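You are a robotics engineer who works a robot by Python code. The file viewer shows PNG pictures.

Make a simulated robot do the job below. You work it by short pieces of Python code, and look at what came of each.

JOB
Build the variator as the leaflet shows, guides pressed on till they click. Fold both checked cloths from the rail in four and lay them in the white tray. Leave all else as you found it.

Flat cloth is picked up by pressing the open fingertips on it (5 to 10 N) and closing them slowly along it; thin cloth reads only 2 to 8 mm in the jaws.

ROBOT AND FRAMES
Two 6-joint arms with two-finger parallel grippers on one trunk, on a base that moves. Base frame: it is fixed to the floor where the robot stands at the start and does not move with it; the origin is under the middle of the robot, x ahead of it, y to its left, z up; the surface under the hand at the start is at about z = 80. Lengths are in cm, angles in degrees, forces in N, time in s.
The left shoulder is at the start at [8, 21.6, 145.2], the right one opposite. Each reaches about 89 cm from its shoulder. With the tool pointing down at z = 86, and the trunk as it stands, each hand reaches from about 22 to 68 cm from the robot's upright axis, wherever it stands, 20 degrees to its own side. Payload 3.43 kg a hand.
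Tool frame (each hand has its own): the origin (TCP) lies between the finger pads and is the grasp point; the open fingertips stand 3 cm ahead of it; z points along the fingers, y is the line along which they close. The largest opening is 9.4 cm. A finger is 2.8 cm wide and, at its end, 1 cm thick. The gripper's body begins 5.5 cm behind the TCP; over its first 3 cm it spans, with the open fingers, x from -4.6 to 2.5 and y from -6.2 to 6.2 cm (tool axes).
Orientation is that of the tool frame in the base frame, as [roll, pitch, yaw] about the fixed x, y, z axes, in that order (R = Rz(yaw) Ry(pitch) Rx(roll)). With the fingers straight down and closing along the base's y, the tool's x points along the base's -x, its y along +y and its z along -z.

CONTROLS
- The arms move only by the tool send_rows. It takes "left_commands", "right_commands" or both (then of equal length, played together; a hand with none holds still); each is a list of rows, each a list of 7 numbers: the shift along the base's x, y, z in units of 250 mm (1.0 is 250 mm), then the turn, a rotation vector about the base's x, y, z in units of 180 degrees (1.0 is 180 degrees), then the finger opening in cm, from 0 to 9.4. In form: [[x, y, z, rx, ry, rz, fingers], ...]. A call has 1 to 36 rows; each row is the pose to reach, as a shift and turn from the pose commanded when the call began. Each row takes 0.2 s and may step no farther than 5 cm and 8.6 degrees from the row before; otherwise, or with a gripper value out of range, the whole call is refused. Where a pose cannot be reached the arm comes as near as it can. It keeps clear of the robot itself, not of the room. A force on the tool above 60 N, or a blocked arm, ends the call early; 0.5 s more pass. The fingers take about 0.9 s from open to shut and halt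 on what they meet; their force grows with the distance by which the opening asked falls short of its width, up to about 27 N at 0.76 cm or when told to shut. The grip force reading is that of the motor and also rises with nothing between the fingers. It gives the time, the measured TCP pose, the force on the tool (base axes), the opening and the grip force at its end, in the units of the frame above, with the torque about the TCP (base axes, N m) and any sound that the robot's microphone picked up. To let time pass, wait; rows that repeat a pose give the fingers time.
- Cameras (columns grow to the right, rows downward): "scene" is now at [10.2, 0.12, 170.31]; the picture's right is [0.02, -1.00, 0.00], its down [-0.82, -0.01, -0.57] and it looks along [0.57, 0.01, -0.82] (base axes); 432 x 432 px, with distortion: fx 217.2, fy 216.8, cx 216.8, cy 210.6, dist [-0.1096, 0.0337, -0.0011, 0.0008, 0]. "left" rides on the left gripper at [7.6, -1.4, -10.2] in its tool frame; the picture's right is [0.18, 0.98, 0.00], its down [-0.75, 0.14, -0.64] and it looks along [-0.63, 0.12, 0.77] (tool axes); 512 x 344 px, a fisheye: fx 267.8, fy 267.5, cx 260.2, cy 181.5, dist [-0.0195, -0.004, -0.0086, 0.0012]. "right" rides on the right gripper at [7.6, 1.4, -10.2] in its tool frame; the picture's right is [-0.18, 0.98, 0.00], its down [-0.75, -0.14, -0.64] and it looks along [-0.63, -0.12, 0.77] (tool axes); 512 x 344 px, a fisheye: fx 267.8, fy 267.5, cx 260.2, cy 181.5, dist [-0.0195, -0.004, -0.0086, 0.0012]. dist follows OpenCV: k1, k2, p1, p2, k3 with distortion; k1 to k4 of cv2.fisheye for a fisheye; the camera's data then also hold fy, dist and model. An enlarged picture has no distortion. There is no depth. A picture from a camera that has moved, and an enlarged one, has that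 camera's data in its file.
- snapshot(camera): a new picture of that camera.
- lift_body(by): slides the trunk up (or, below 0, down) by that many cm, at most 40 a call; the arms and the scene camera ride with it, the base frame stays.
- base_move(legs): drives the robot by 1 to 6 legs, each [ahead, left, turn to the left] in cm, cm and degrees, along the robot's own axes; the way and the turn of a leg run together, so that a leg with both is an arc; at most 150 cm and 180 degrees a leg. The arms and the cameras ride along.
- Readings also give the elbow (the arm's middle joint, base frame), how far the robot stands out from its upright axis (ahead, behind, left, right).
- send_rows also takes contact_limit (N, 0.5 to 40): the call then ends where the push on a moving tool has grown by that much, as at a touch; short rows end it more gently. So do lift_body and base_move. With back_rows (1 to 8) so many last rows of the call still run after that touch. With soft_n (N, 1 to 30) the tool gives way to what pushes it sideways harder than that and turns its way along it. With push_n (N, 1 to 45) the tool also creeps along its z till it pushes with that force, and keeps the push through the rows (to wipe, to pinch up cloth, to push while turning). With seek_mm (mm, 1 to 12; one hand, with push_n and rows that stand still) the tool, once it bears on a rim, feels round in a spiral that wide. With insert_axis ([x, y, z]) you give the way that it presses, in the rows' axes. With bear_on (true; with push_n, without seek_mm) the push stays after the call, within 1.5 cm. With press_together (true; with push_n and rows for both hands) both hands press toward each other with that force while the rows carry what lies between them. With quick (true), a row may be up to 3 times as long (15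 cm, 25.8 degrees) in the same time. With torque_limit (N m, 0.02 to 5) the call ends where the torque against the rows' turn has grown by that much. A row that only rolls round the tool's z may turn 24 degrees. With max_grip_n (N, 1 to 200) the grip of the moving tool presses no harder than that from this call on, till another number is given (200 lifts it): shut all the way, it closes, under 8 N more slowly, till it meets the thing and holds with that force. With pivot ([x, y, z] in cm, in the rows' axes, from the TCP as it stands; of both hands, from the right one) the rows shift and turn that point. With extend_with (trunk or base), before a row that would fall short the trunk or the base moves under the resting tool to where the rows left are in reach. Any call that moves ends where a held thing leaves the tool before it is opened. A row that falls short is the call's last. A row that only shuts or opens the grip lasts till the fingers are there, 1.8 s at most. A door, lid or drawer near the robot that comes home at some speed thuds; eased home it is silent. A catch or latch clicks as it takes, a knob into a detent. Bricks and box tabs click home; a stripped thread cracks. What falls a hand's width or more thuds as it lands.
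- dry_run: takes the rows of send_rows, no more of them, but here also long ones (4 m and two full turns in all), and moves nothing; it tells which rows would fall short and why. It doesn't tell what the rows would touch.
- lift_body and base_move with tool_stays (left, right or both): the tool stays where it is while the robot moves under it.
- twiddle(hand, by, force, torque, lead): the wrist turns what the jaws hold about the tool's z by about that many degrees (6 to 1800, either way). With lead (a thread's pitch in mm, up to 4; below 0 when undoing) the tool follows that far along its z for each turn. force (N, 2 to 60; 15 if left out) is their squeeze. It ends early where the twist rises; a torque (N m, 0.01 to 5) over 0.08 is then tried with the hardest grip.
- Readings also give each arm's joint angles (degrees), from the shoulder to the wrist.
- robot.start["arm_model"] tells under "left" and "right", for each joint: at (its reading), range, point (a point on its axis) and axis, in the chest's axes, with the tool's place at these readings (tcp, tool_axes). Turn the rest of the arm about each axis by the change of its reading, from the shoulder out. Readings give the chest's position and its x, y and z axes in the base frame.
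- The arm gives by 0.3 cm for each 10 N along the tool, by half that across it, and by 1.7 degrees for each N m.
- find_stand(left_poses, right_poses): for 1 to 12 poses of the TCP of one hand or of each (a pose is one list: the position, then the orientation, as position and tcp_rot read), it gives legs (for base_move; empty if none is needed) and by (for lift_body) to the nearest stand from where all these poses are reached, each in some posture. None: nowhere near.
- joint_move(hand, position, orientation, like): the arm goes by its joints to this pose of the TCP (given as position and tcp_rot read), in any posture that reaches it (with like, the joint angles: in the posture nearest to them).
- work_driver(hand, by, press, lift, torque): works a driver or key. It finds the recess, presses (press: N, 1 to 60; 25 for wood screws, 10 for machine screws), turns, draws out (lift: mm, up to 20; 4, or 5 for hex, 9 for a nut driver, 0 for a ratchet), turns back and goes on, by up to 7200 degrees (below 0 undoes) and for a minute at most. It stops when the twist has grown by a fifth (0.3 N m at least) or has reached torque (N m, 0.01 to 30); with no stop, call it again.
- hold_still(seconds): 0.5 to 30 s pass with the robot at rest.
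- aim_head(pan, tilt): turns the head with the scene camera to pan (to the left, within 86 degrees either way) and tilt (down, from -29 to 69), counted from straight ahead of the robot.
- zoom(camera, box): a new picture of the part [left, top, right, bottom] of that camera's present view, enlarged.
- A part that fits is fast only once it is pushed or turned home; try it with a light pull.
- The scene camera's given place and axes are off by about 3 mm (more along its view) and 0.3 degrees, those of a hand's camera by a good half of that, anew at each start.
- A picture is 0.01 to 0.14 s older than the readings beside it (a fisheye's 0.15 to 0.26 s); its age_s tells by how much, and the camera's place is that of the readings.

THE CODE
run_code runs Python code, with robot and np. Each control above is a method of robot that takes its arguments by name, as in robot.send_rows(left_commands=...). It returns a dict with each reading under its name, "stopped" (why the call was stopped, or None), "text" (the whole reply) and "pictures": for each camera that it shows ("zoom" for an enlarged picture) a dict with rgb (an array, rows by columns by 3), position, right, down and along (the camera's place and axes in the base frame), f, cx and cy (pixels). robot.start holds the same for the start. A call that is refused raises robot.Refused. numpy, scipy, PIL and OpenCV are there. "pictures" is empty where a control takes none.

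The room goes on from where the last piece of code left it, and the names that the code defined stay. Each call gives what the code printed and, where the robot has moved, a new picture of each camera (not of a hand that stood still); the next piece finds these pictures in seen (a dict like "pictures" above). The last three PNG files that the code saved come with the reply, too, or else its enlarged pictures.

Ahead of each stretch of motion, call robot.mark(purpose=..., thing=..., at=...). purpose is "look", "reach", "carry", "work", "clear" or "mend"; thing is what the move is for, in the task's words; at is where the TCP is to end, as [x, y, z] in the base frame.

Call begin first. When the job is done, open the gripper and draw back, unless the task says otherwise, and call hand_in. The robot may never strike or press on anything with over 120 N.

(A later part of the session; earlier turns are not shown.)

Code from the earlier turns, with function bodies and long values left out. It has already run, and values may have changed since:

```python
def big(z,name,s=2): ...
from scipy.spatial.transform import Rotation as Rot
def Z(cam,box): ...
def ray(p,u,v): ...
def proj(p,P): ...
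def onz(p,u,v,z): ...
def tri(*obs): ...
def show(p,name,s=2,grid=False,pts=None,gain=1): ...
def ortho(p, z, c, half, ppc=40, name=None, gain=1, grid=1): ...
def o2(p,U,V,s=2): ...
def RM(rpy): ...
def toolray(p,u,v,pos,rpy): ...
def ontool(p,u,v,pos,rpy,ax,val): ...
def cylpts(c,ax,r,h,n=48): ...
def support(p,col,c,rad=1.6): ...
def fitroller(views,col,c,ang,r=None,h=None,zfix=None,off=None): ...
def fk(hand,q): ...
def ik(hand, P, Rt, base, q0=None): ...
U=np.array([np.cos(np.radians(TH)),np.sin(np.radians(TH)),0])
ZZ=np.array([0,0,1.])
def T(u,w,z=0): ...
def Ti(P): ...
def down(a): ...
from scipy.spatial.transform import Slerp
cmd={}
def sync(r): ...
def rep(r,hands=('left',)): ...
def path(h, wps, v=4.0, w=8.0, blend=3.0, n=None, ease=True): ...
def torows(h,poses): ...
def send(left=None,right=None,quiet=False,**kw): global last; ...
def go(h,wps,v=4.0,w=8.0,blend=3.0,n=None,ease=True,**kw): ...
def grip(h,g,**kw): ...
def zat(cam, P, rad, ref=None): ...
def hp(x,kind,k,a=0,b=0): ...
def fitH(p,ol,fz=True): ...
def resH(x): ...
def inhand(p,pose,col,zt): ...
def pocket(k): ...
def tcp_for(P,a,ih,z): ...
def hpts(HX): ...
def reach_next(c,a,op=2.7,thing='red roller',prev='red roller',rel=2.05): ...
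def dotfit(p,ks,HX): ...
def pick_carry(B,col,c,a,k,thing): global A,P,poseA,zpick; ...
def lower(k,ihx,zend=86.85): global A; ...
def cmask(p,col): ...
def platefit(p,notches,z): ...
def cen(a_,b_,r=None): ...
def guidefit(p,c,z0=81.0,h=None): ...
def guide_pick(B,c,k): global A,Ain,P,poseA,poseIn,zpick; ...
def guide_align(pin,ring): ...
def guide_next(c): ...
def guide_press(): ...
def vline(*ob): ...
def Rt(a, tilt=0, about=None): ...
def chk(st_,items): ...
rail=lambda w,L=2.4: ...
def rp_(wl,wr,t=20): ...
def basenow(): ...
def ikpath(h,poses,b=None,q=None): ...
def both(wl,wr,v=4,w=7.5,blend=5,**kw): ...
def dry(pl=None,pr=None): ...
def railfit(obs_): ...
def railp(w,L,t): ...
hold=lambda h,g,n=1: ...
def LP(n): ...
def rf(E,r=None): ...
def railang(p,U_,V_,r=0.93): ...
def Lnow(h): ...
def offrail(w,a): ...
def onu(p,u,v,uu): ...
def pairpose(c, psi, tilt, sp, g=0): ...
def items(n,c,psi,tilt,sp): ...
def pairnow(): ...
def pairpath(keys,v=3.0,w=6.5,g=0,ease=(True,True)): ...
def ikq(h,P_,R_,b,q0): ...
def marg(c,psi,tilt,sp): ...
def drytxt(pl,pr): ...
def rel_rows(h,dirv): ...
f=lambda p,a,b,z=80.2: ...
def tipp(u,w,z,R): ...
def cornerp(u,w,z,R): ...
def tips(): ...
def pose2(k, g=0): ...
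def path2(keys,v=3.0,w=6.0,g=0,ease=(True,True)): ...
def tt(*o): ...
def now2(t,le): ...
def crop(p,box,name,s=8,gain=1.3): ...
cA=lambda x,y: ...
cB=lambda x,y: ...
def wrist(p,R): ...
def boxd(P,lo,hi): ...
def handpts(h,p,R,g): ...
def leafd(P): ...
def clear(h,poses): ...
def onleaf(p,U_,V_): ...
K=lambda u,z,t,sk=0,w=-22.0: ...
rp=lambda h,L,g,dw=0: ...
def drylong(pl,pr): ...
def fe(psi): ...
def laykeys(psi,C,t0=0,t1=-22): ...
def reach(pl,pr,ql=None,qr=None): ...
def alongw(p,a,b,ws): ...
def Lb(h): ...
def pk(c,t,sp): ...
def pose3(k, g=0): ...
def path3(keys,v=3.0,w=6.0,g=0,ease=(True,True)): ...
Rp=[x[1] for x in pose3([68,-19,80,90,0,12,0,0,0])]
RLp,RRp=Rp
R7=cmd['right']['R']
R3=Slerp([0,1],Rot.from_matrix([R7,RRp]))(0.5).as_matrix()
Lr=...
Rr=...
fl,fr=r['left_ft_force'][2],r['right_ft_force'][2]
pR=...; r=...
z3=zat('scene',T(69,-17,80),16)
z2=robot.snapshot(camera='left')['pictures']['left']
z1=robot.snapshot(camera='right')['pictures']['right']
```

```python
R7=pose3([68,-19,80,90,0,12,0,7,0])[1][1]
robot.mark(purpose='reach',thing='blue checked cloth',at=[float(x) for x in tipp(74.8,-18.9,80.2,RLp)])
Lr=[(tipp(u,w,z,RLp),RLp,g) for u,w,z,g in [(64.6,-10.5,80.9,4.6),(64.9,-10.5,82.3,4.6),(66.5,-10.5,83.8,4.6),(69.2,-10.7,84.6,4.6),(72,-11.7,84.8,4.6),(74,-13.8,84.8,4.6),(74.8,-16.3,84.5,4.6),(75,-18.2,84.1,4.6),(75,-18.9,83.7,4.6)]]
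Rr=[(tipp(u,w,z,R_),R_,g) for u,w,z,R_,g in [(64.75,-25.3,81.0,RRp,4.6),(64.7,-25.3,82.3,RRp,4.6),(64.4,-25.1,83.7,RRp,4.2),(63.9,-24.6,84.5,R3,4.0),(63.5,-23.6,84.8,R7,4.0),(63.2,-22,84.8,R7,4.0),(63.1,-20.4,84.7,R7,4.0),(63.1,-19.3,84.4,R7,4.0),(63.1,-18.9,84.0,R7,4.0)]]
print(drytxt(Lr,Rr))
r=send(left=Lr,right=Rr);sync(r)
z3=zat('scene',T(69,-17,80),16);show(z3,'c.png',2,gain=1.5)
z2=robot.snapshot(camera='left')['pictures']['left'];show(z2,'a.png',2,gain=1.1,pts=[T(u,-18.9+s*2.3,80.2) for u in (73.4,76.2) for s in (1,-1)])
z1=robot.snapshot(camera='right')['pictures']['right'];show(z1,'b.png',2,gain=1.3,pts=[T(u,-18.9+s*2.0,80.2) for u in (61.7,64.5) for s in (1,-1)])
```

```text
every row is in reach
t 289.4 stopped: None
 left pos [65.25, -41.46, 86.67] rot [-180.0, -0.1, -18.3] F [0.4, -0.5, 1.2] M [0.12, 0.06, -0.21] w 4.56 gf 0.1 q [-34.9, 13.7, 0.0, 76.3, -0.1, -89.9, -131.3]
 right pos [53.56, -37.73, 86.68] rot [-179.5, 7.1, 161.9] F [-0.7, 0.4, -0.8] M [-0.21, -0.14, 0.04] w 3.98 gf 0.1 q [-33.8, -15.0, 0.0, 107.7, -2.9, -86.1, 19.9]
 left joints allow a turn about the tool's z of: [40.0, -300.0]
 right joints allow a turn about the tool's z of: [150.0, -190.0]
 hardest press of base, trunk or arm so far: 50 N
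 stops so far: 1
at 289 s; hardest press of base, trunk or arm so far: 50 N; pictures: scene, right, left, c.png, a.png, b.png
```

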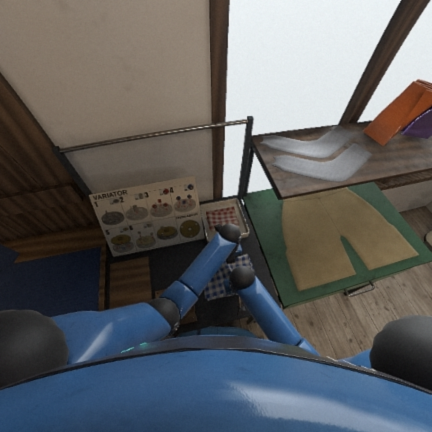

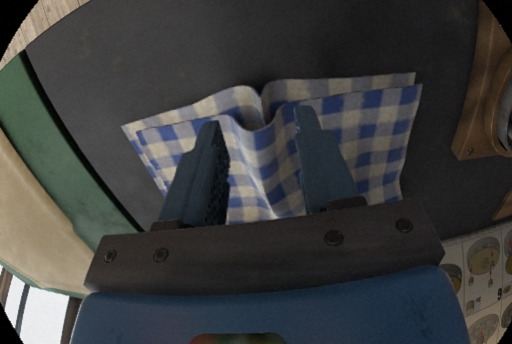

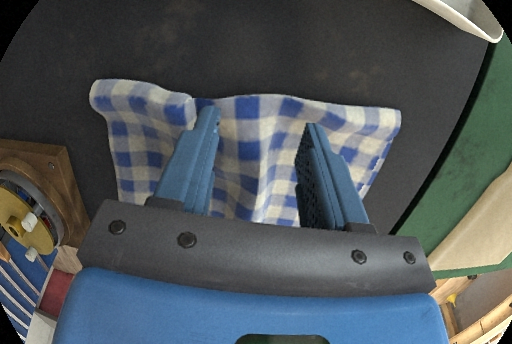

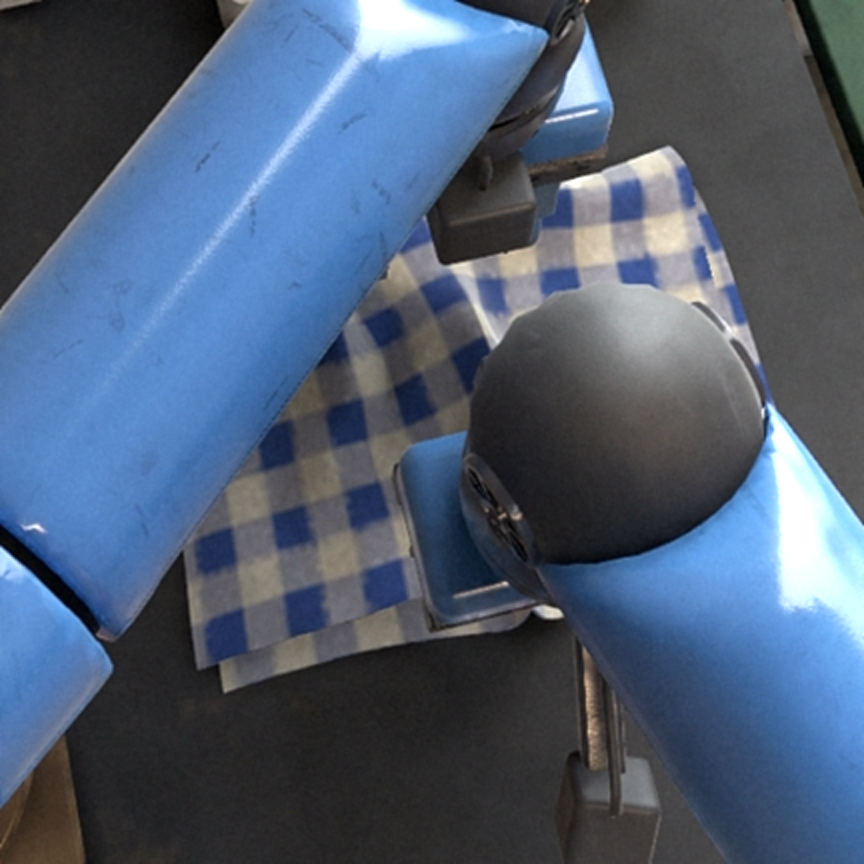

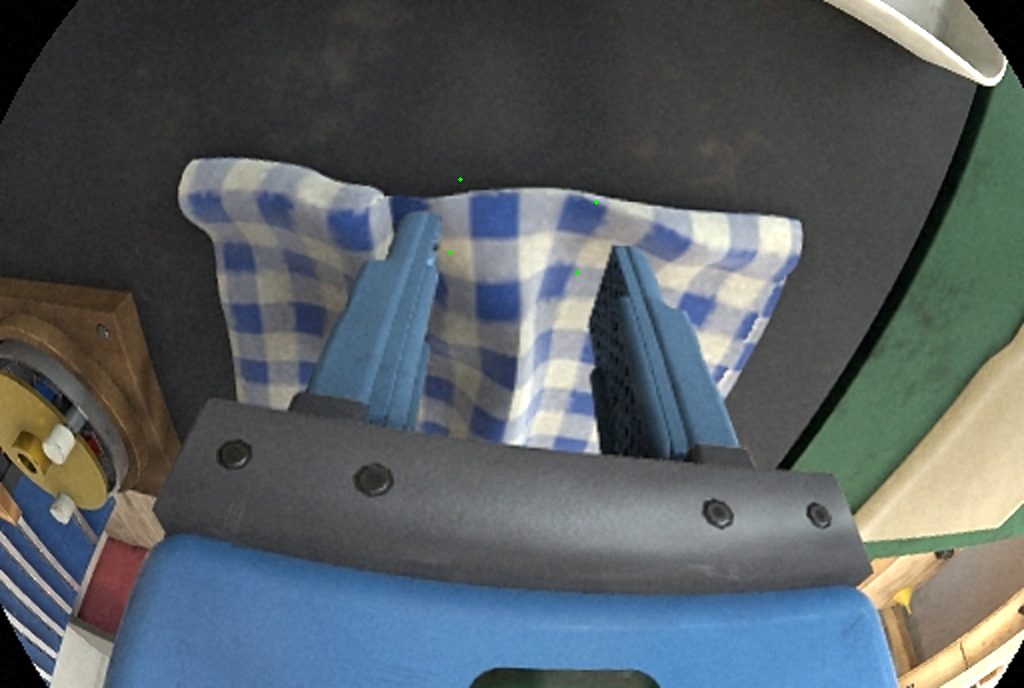

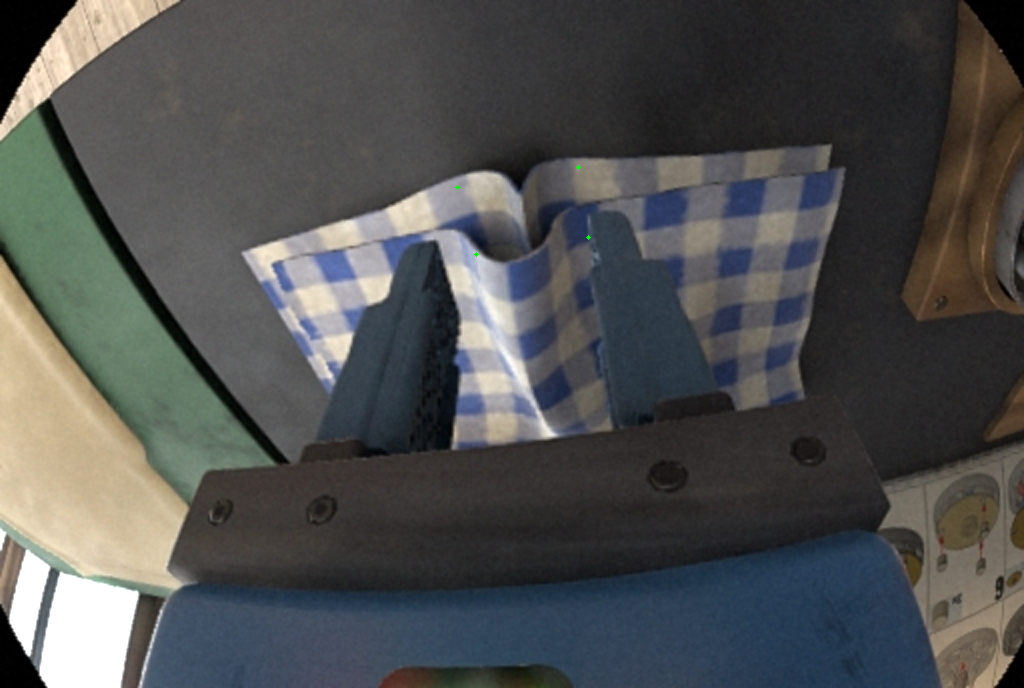

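```python
z2=Z('left',[150,50,360,200]);show(z2,'a.png',2,gain=1.1,pts=[T(u,w,80.3) for u in (74,75,76,77) for w in (-15,-17,-19,-21,-23)])
z1=Z('right',[180,50,350,180]);show(z1,'b.png',2,gain=1.3,pts=[T(u,w,80.15) for u in (61,62,63,64) for w in (-16.9,-20.9)])
```

```text
at 289 s; hardest press of base, trunk or arm so far: 50 N; pictures: a.png, b.png
```

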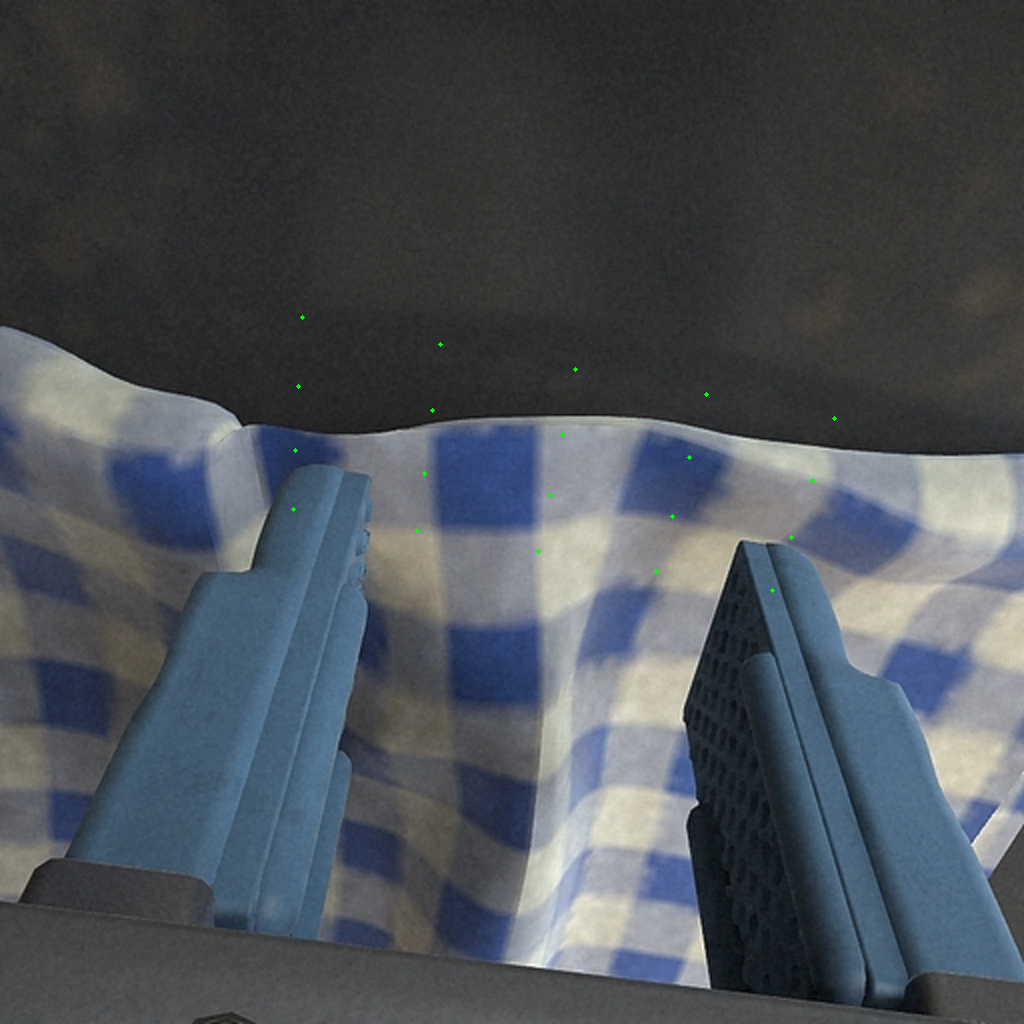

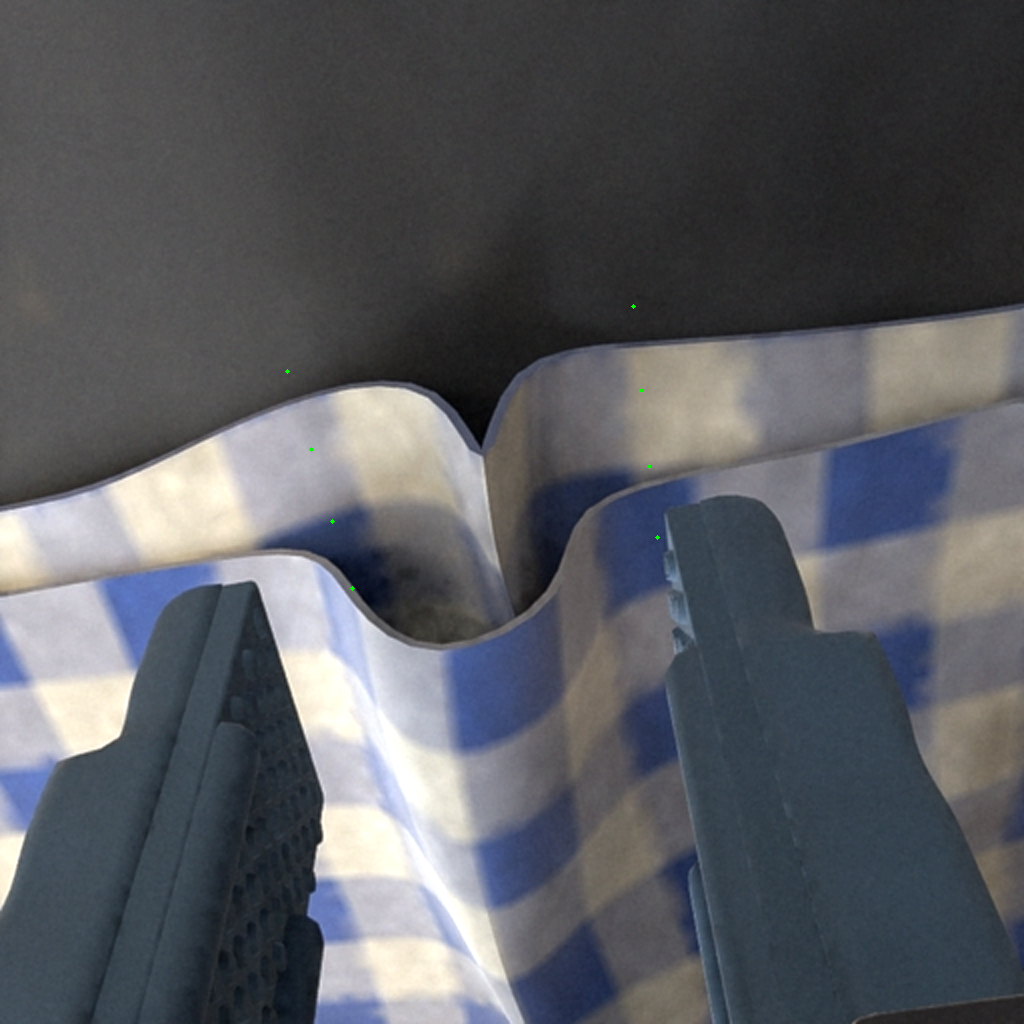

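```python
Lr=[(tipp(u,-18.9,z,RLp),RLp,4.6) for u,z in [(74.9,83.2),(74.7,82.2),(74.6,81.3),(74.6,80.7),(74.6,80.3),(74.6,80.05)]]
Rr=[(tipp(63.2,-18.85,z,R7),R7,g) for z,g in [(83.2,4.0),(82.2,4.0),(81.3,3.5),(80.8,2.8),(80.4,2.8),(80.12,2.8)]]
r=send(left=Lr,right=Rr)
robot.mark(purpose='work',thing='blue checked cloth',at=[float(x) for x in cmd['left']['p']])
if min(r['left_ft_force'][2],r['right_ft_force'][2])>3.5:
    gl=[3.9,3.2,2.5,1.8,0];gr=[2.8,2.8,2.2,1.5,0]
    r=send(left=[(cmd['left']['p'],cmd['left']['R'],g) for g in gl],right=[(cmd['right']['p'],cmd['right']['R'],g) for g in gr],push_n=7)
z3=zat('scene',T(69,-17,80),16);show(z3,'c.png',2,gain=1.5)
z2=Z('left',[60,40,440,250]);show(z2,'a.png',2,gain=1.1)
z1=Z('right',[150,50,370,220]);show(z1,'b.png',2,gain=1.3)
```

```text
t 290.9 stopped: None
 left pos [64.88, -41.46, 83.23] rot [179.8, -0.3, -18.4] F [-1.3, -2.9, 5.7] M [0.26, -0.27, -0.07] w 4.56 gf 0.0 q [-35.3, 14.5, 0.0, 68.9, 0.0, -83.1, -131.0]
 right pos [53.73, -37.61, 83.3] rot [179.9, 6.8, 161.4] F [-0.1, 1.0, 4.5] M [-0.16, 0.11, -0.03] w 2.78 gf 0.1 q [-33.5, -13.9, 0.0, 100.6, -2.3, -80.3, 20.3]
 left joints allow a turn about the tool's z of: [40.0, -300.0]
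 right joints allow a turn about the tool's z of: [150.0, -190.0]
 hardest press of base, trunk or arm so far: 50 N
 stops so far: 1
t 298.5 stopped: None
 left pos [64.93, -41.41, 83.27] rot [179.8, -0.3, -18.0] F [0.6, 0.7, 7.5] M [0.04, -0.35, 0.01] w 0.26 gf 9.3 q [-35.3, 14.4, 0.0, 69.1, -0.1, -83.2, -130.7]
 right pos [53.82, -37.56, 83.3] rot [179.9, 7.1, 161.5] F [1.3, 1.2, 6.2] M [-0.12, 0.05, -0.11] w 0.32 gf 6.2 q [-33.6, -14.0, 0.0, 100.7, -2.3, -80.0, 20.2]
 left joints allow a turn about the tool's z of: [40.0, -300.0]
 right joints allow a turn about the tool's z of: [150.0, -190.0]
 hardest press of base, trunk or arm so far: 50 N
 stops so far: 1
at 299 s; hardest press of base, trunk or arm so far: 50 N; pictures: scene, right, left, c.png, a.png, b.png
```

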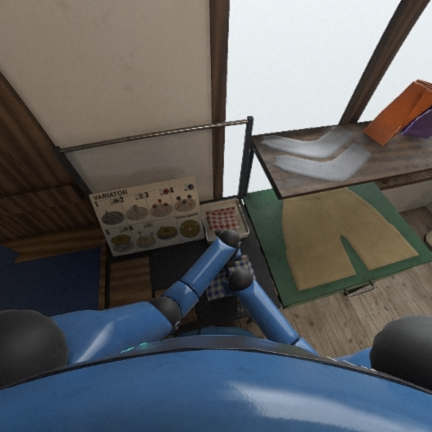

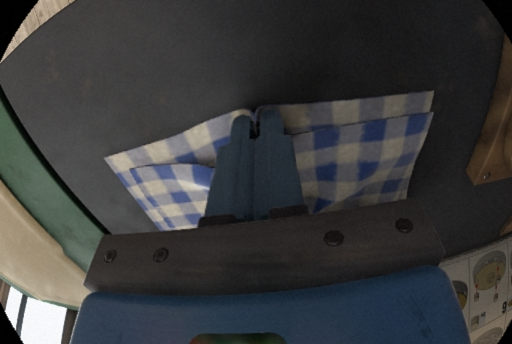

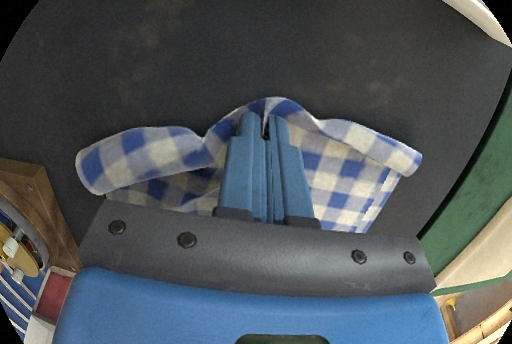

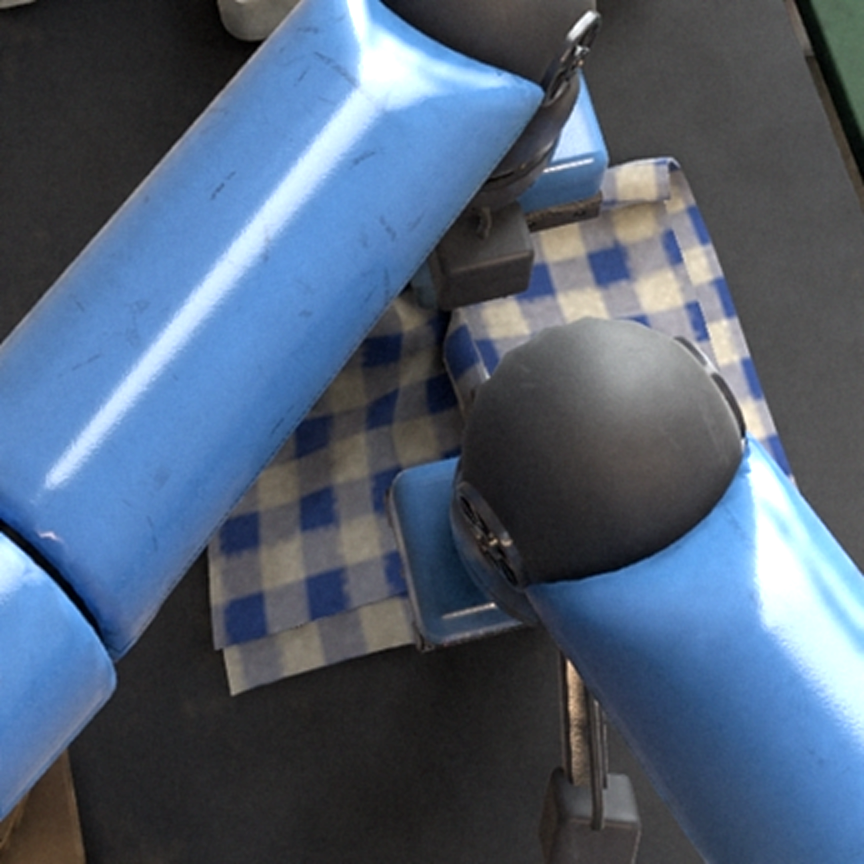

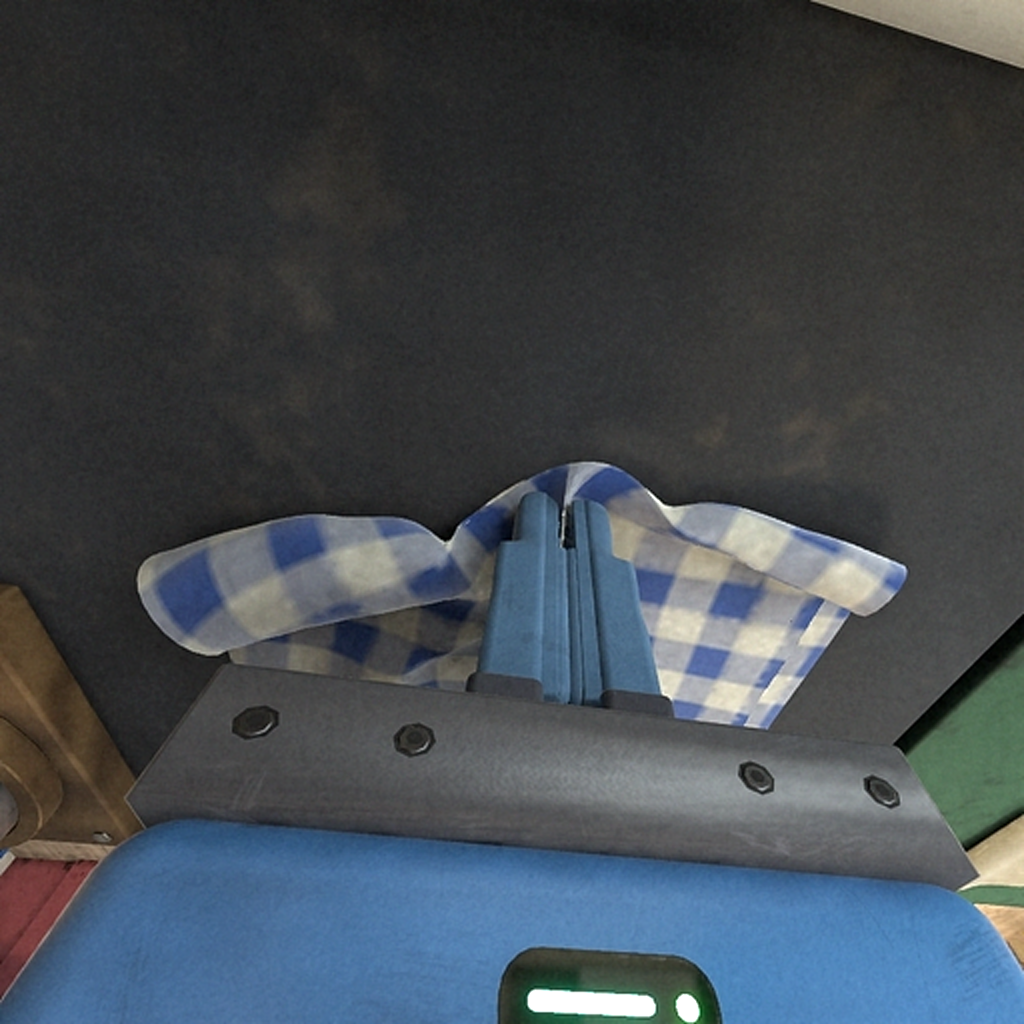

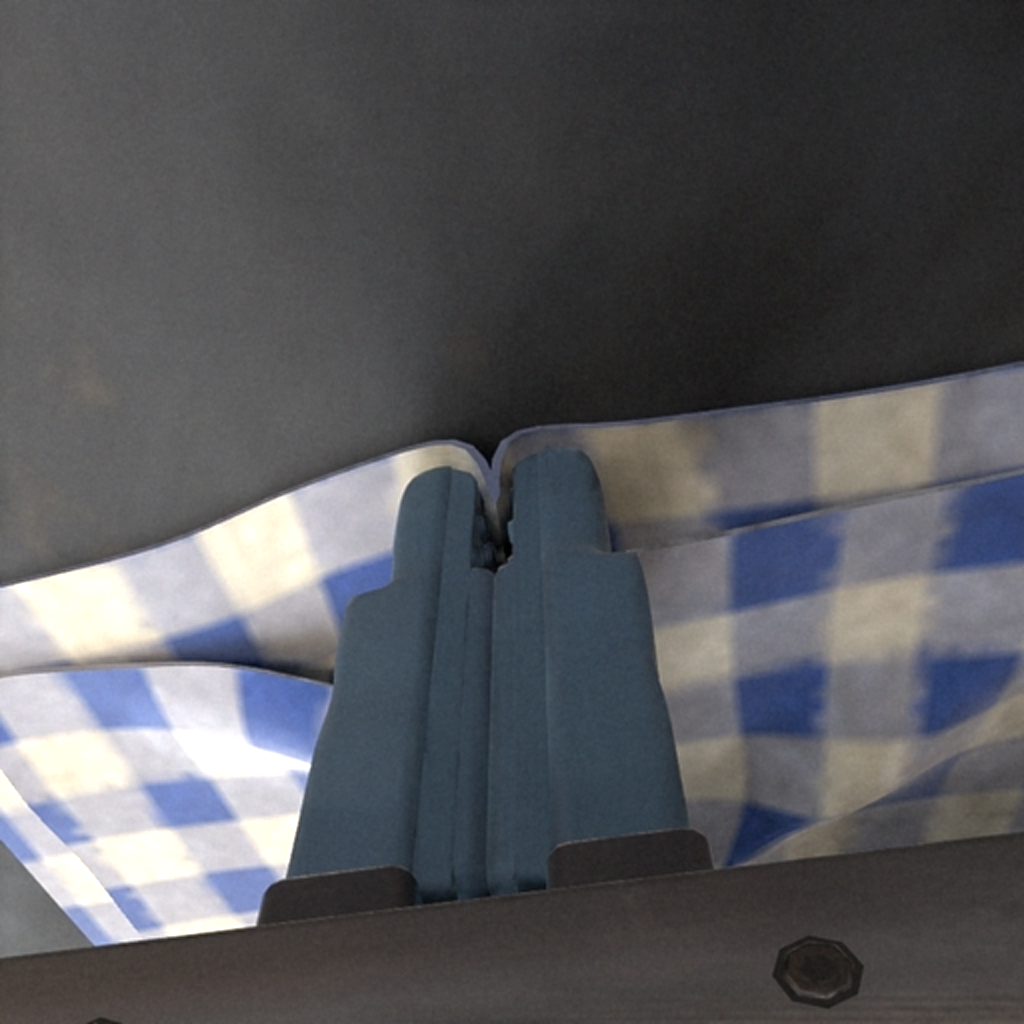

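```python
def now3(psi,t,le):
    tl,tr=[Ti(x) for x in tips()];fv,ev=fe(psi);d=tl-tr;dz=-d[2]/np.cos(np.radians(t));sh=dz*np.sin(np.radians(t))
    c=(tl[:2]+tr[:2]+fv*sh)/2
    return np.r_[c,tl[2],psi,t,d[:2]@ev,d[:2]@fv-sh,le,dz]
k0=now3(90,0,7);print(k0,pose3(k0)[0][0]-cmd['left']['p'],pose3(k0)[1][0]-cmd['right']['p'])
k1=k0+[0.3,0,6.2,0,0,0.1,0,0,-0.2]
robot.mark(purpose='work',thing='blue checked cloth',at=[float(x) for x in pose3(k1)[0][0]])
bl,br=path3([k0,k1],v=1.2);print(len(bl))
r=send(left=bl,right=br);sync(r)
z3=zat('scene',T(69,-17,83),16);show(z3,'c.png',2,gain=1.5)
z2=Z('left',[90,10,410,250]);show(z2,'a.png',2,gain=1.1)
z1=Z('right',[110,10,410,240]);show(z1,'b.png',2,gain=1.3)
```

```text
[ 68.96 -18.85  80.27  90.     0.    11.4    0.18   7.     0.05] [ 0.01 -0.01  0.  ] [0.01 0.   0.  ]
8
t 300.5 stopped: None
 left pos [65.21, -41.5, 89.22] rot [-179.6, 0.1, -18.5] F [-0.4, 0.9, -0.3] M [-0.06, -0.17, -0.17] w 0.26 gf 9.2 q [-35.0, 13.7, 0.0, 80.9, -0.2, -94.9, -131.4]
 right pos [54.0, -37.65, 89.08] rot [179.9, 6.9, 161.5] F [0.4, -0.6, -0.8] M [0.14, -0.08, -0.04] w 0.32 gf 6.1 q [-33.5, -14.4, 0.0, 111.5, -2.3, -90.5, 19.7]
 left joints allow a turn about the tool's z of: [40.0, -300.0]
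 right joints allow a turn about the tool's z of: [150.0, -190.0]
 hardest press of base, trunk or arm so far: 50 N
 stops so far: 1
at 301 s; hardest press of base, trunk or arm so far: 50 N; pictures: scene, right, left, c.png, a.png, b.png
```

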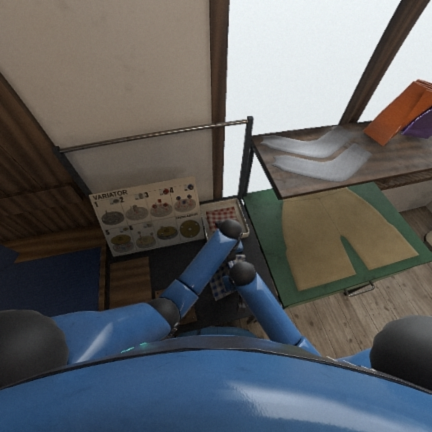

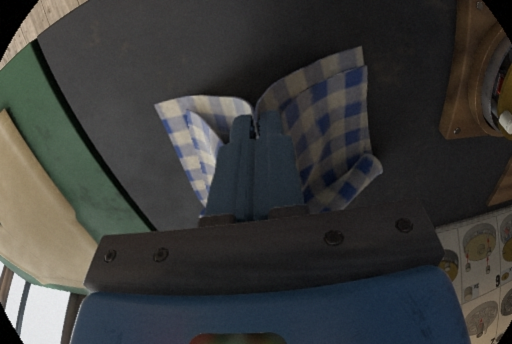

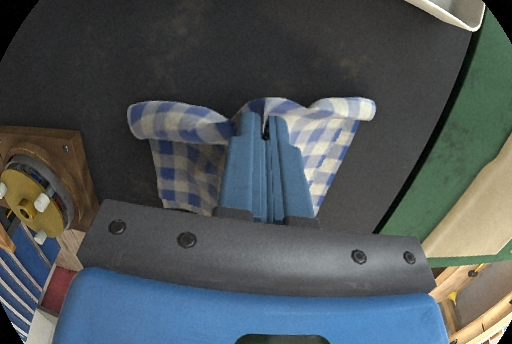

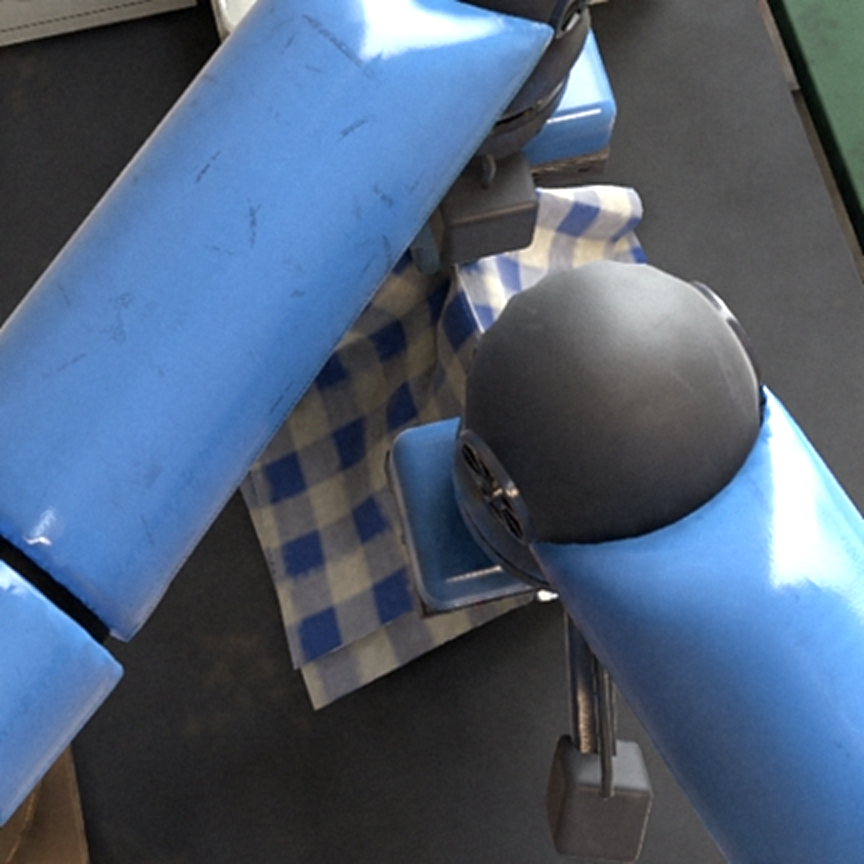

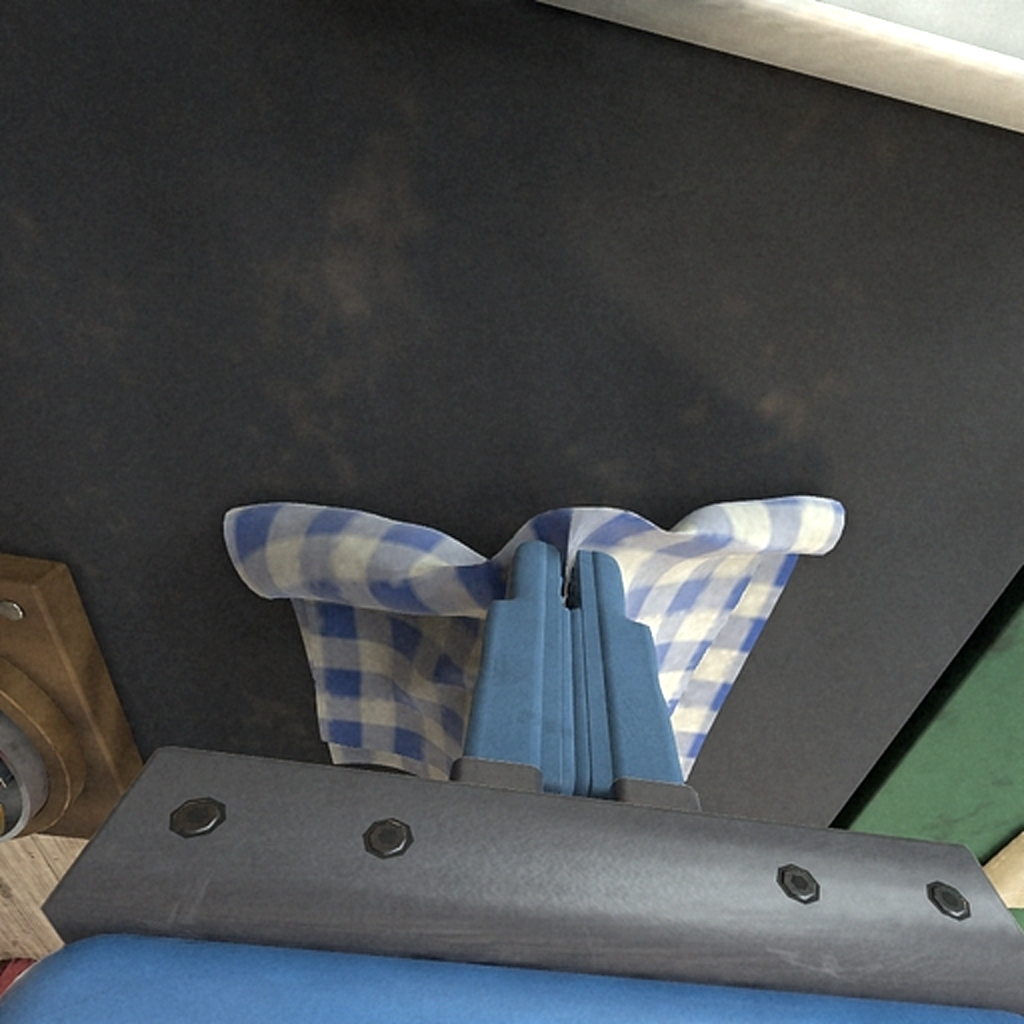

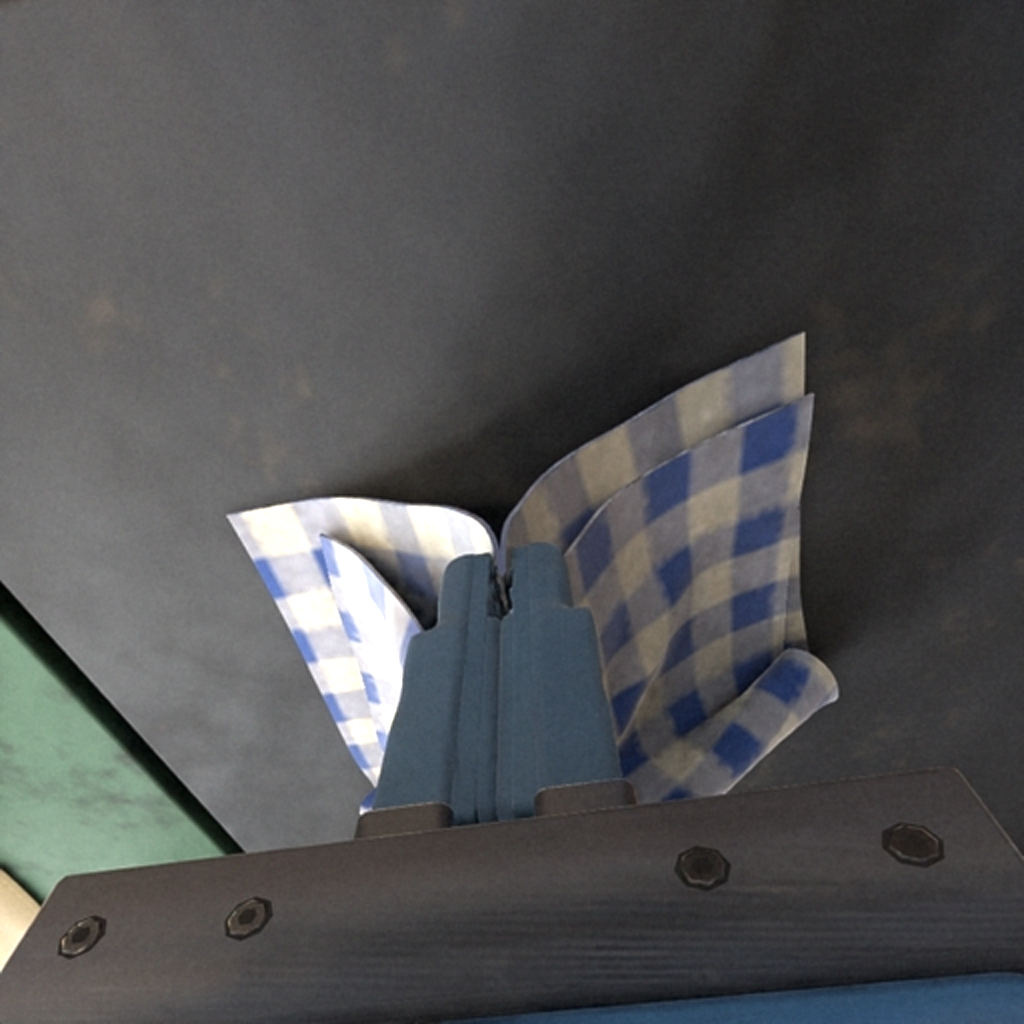

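```python
k1=now3(90,0,7);k2=k1+[1.8,0,6.5,-6,4,0.0,0,0,0]
robot.mark(purpose='work',thing='blue checked cloth',at=[float(x) for x in pose3(k2)[0][0]])
bl,br=path3([k1,k2],v=1.5);print(len(bl),drytxt(bl,br))
r=send(left=bl,right=br)
z3=zat('scene',T(70,-17,87),16);show(z3,'c.png',2,gain=1.5)
z2=Z('left',[90,10,410,250]);show(z2,'a.png',2,gain=1.1)
z1=Z('right',[110,10,410,240]);show(z1,'b.png',2,gain=1.3)
```

```text
7 every row is in reach
t 302.4 stopped: None
 left pos [67.14, -41.29, 95.67] rot [176.1, 0.3, -12.4] F [-1.1, 1.0, 0.3] M [-0.08, -0.25, -0.1] w 0.24 gf 8.1 q [-31.3, 13.4, 0.0, 92.8, 2.7, -103.3, -128.2]
 right pos [55.55, -38.64, 95.51] rot [-175.9, 6.8, 168.4] F [0.0, 1.5, -0.4] M [-0.31, -0.13, 0.03] w 0.32 gf 6.2 q [-33.8, -10.4, 0.0, 119.5, -5.8, -103.4, 11.9]
 left joints allow a turn about the tool's z of: [40.0, -300.0]
 right joints allow a turn about the tool's z of: [160.0, -180.0]
 hardest press of base, trunk or arm so far: 50 N
 stops so far: 1
at 304 s; hardest press of base, trunk or arm so far: 50 N; pictures: scene, right, left, c.png, a.png, b.png
```

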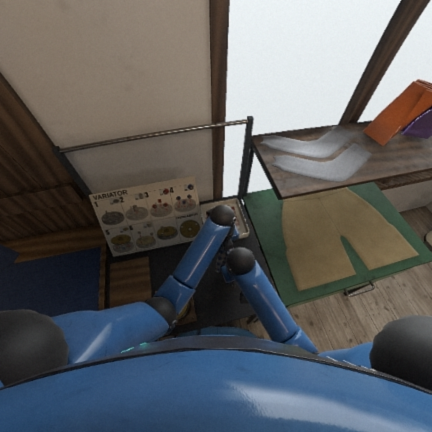

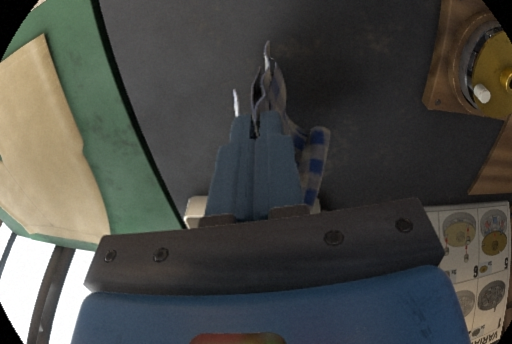

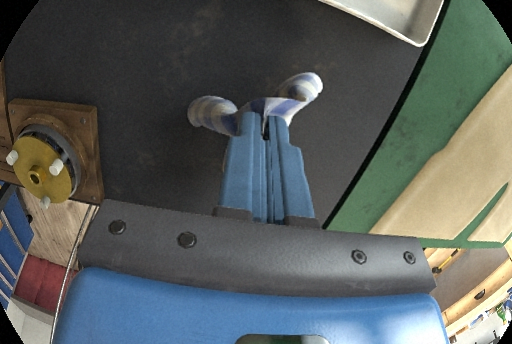

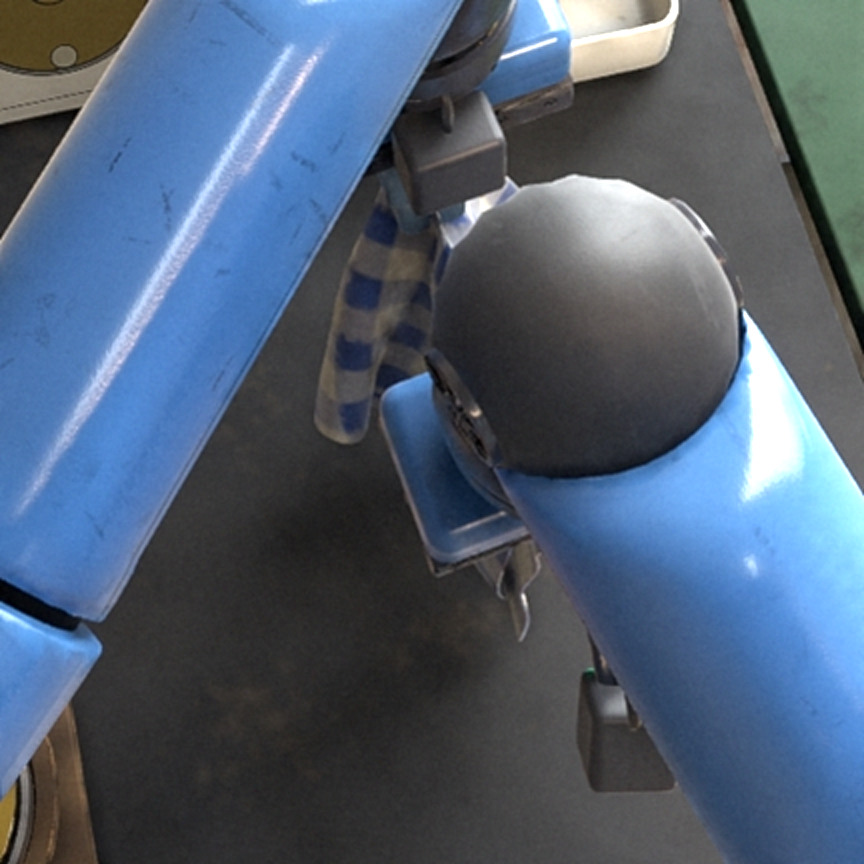

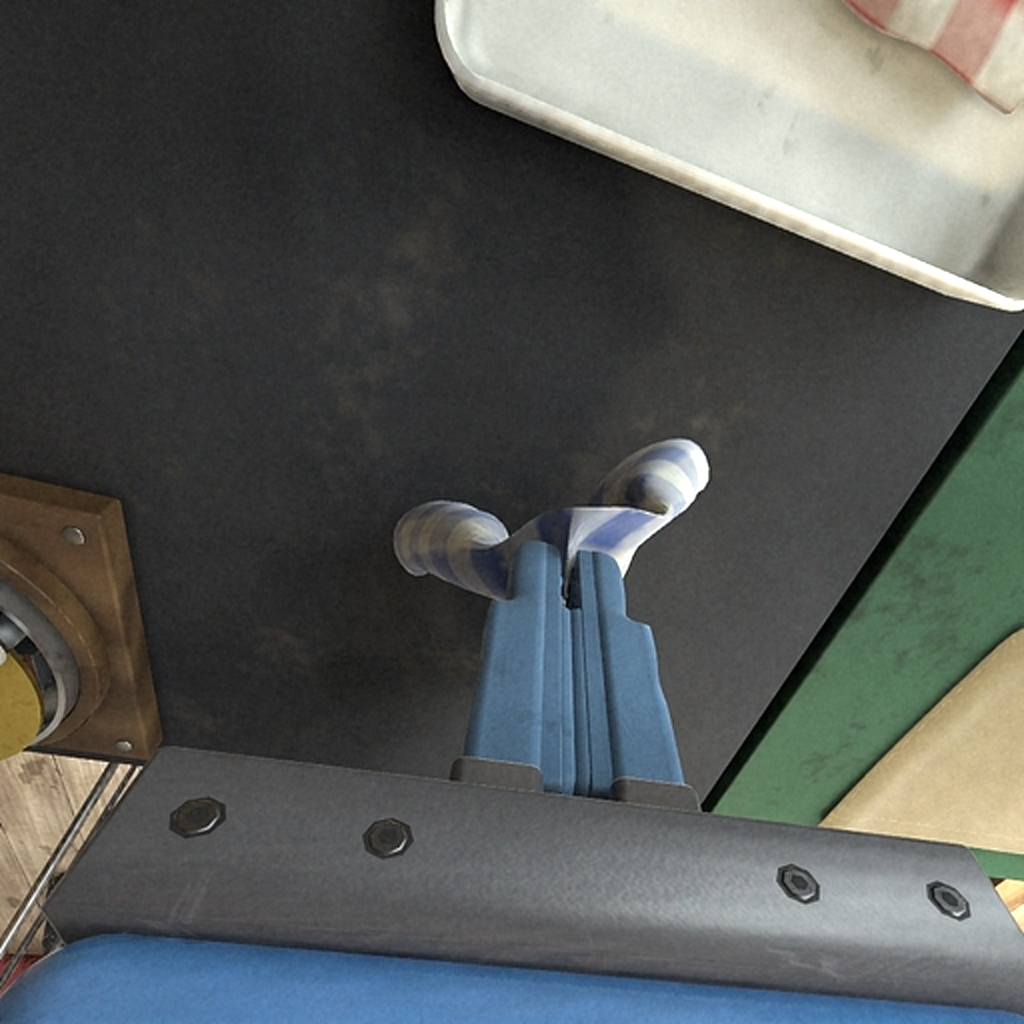

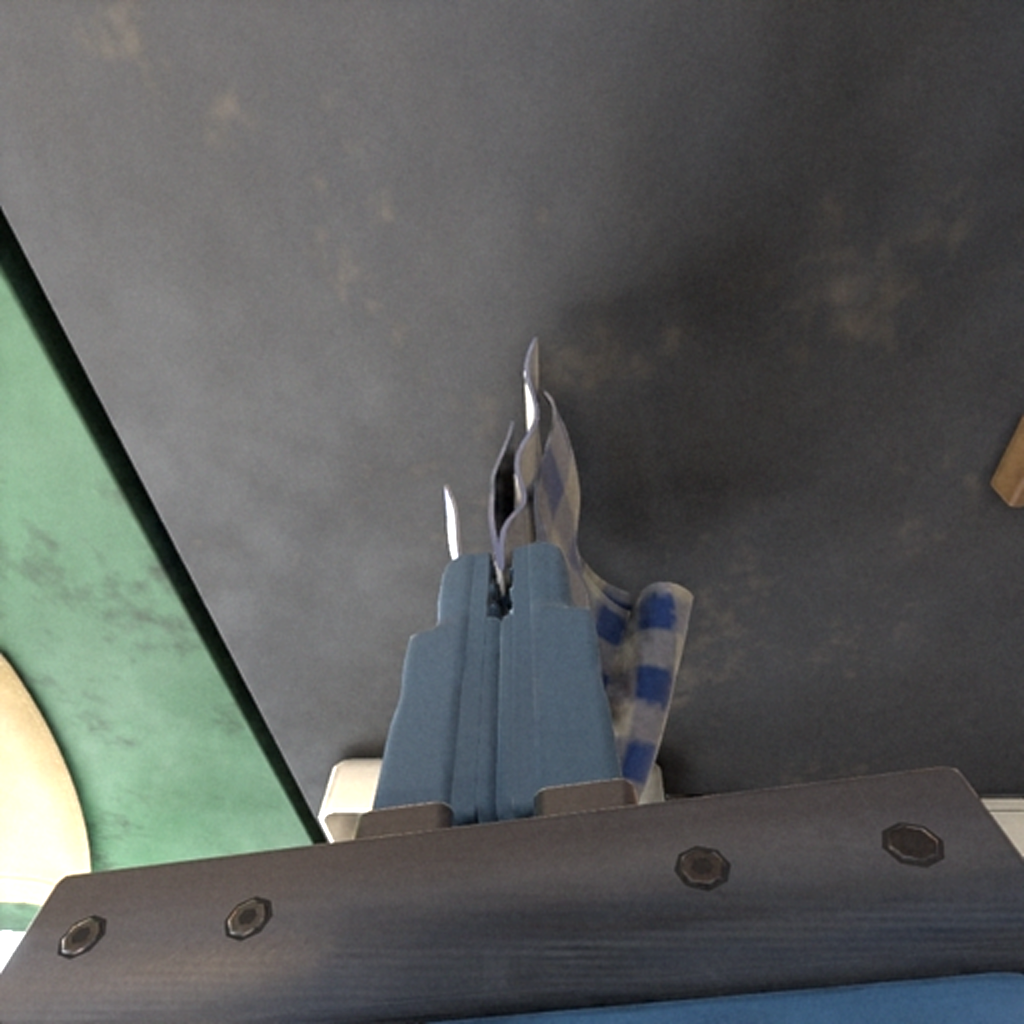

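```python
print([Ti(x) for x in tips()])
print('near wing tip',tt(o2(z2,405,545),o2(z1,668,590),o2(z3,340,435)))
print('near inner free corner',tt(o2(z1,535,338),o2(z3,523,640)))
def rayz(p,a,b,zs):
    o_,d_=ray(*o2(p,a,b));o_=Ti(o_);d_=Ti(d_);return [np.round(o_+d_*(z-o_[2])/d_[2],1) for z in zs]
print('far wing tip',rayz(z2,700,455,(81,82,83,84)))
print('far kink',rayz(z2,668,512,(90,91,92)),tt(o2(z2,668,512),o2(z3,512,180)))
print('near kink',rayz(z2,505,545,(89,90,91,92)))
print('far outer corner',rayz(z1,447,487,(81,82,83,84)),'far inner',rayz(z1,512,423,(81,82,83)),'near outer',rayz(z1,547,392,(81,82,83)))
a=Z('left',[170,55,340,185]);show(a,'a.png',2,gain=1.1)
b=Z('right',[210,25,350,225]);show(b,'b.png',2,gain=1.6)
```

```text
[array([ 76.71, -18.3 ,  92.72]), array([ 65.28, -19.4 ,  92.6 ])]
near wing tip (array([ 71.9 , -14.  ,  82.61]), [0.202, 0.258, 0.153])
near inner free corner (array([ 63.19, -19.13,  80.7 ]), [0.029, 0.029])
far wing tip [array([ 78.1, -24.7,  81. ]), array([ 78.3, -24.4,  82. ]), array([ 78.6, -24. ,  83. ]), array([ 78.8, -23.6,  84. ])]
far kink [array([ 78.6, -21.1,  90. ]), array([ 79. , -20.7,  91. ]), array([ 79.3, -20.3,  92. ])] (array([ 78.08, -22.  ,  88.34]), [0.291, 0.291])
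near kink [array([ 76. , -17.1,  89. ]), array([ 76.5, -17. ,  90. ]), array([ 77. , -16.8,  91. ]), array([ 77.5, -16.7,  92. ])]
far outer corner [array([ 68.1, -22.8,  81. ]), array([ 67.6, -22.6,  82. ]), array([ 67. , -22.4,  83. ]), array([ 66.5, -22.2,  84. ])] far inner [array([ 65.8, -20.1,  81. ]), array([ 65.4, -20. ,  82. ]), array([ 65. , -19.9,  83. ])] near outer [array([ 64.8, -18.8,  81. ]), array([ 64.4, -18.8,  82. ]), array([ 64.1, -18.8,  83. ])]
at 304 s; hardest press of base, trunk or arm so far: 50 N; pictures: a.png, b.png
```

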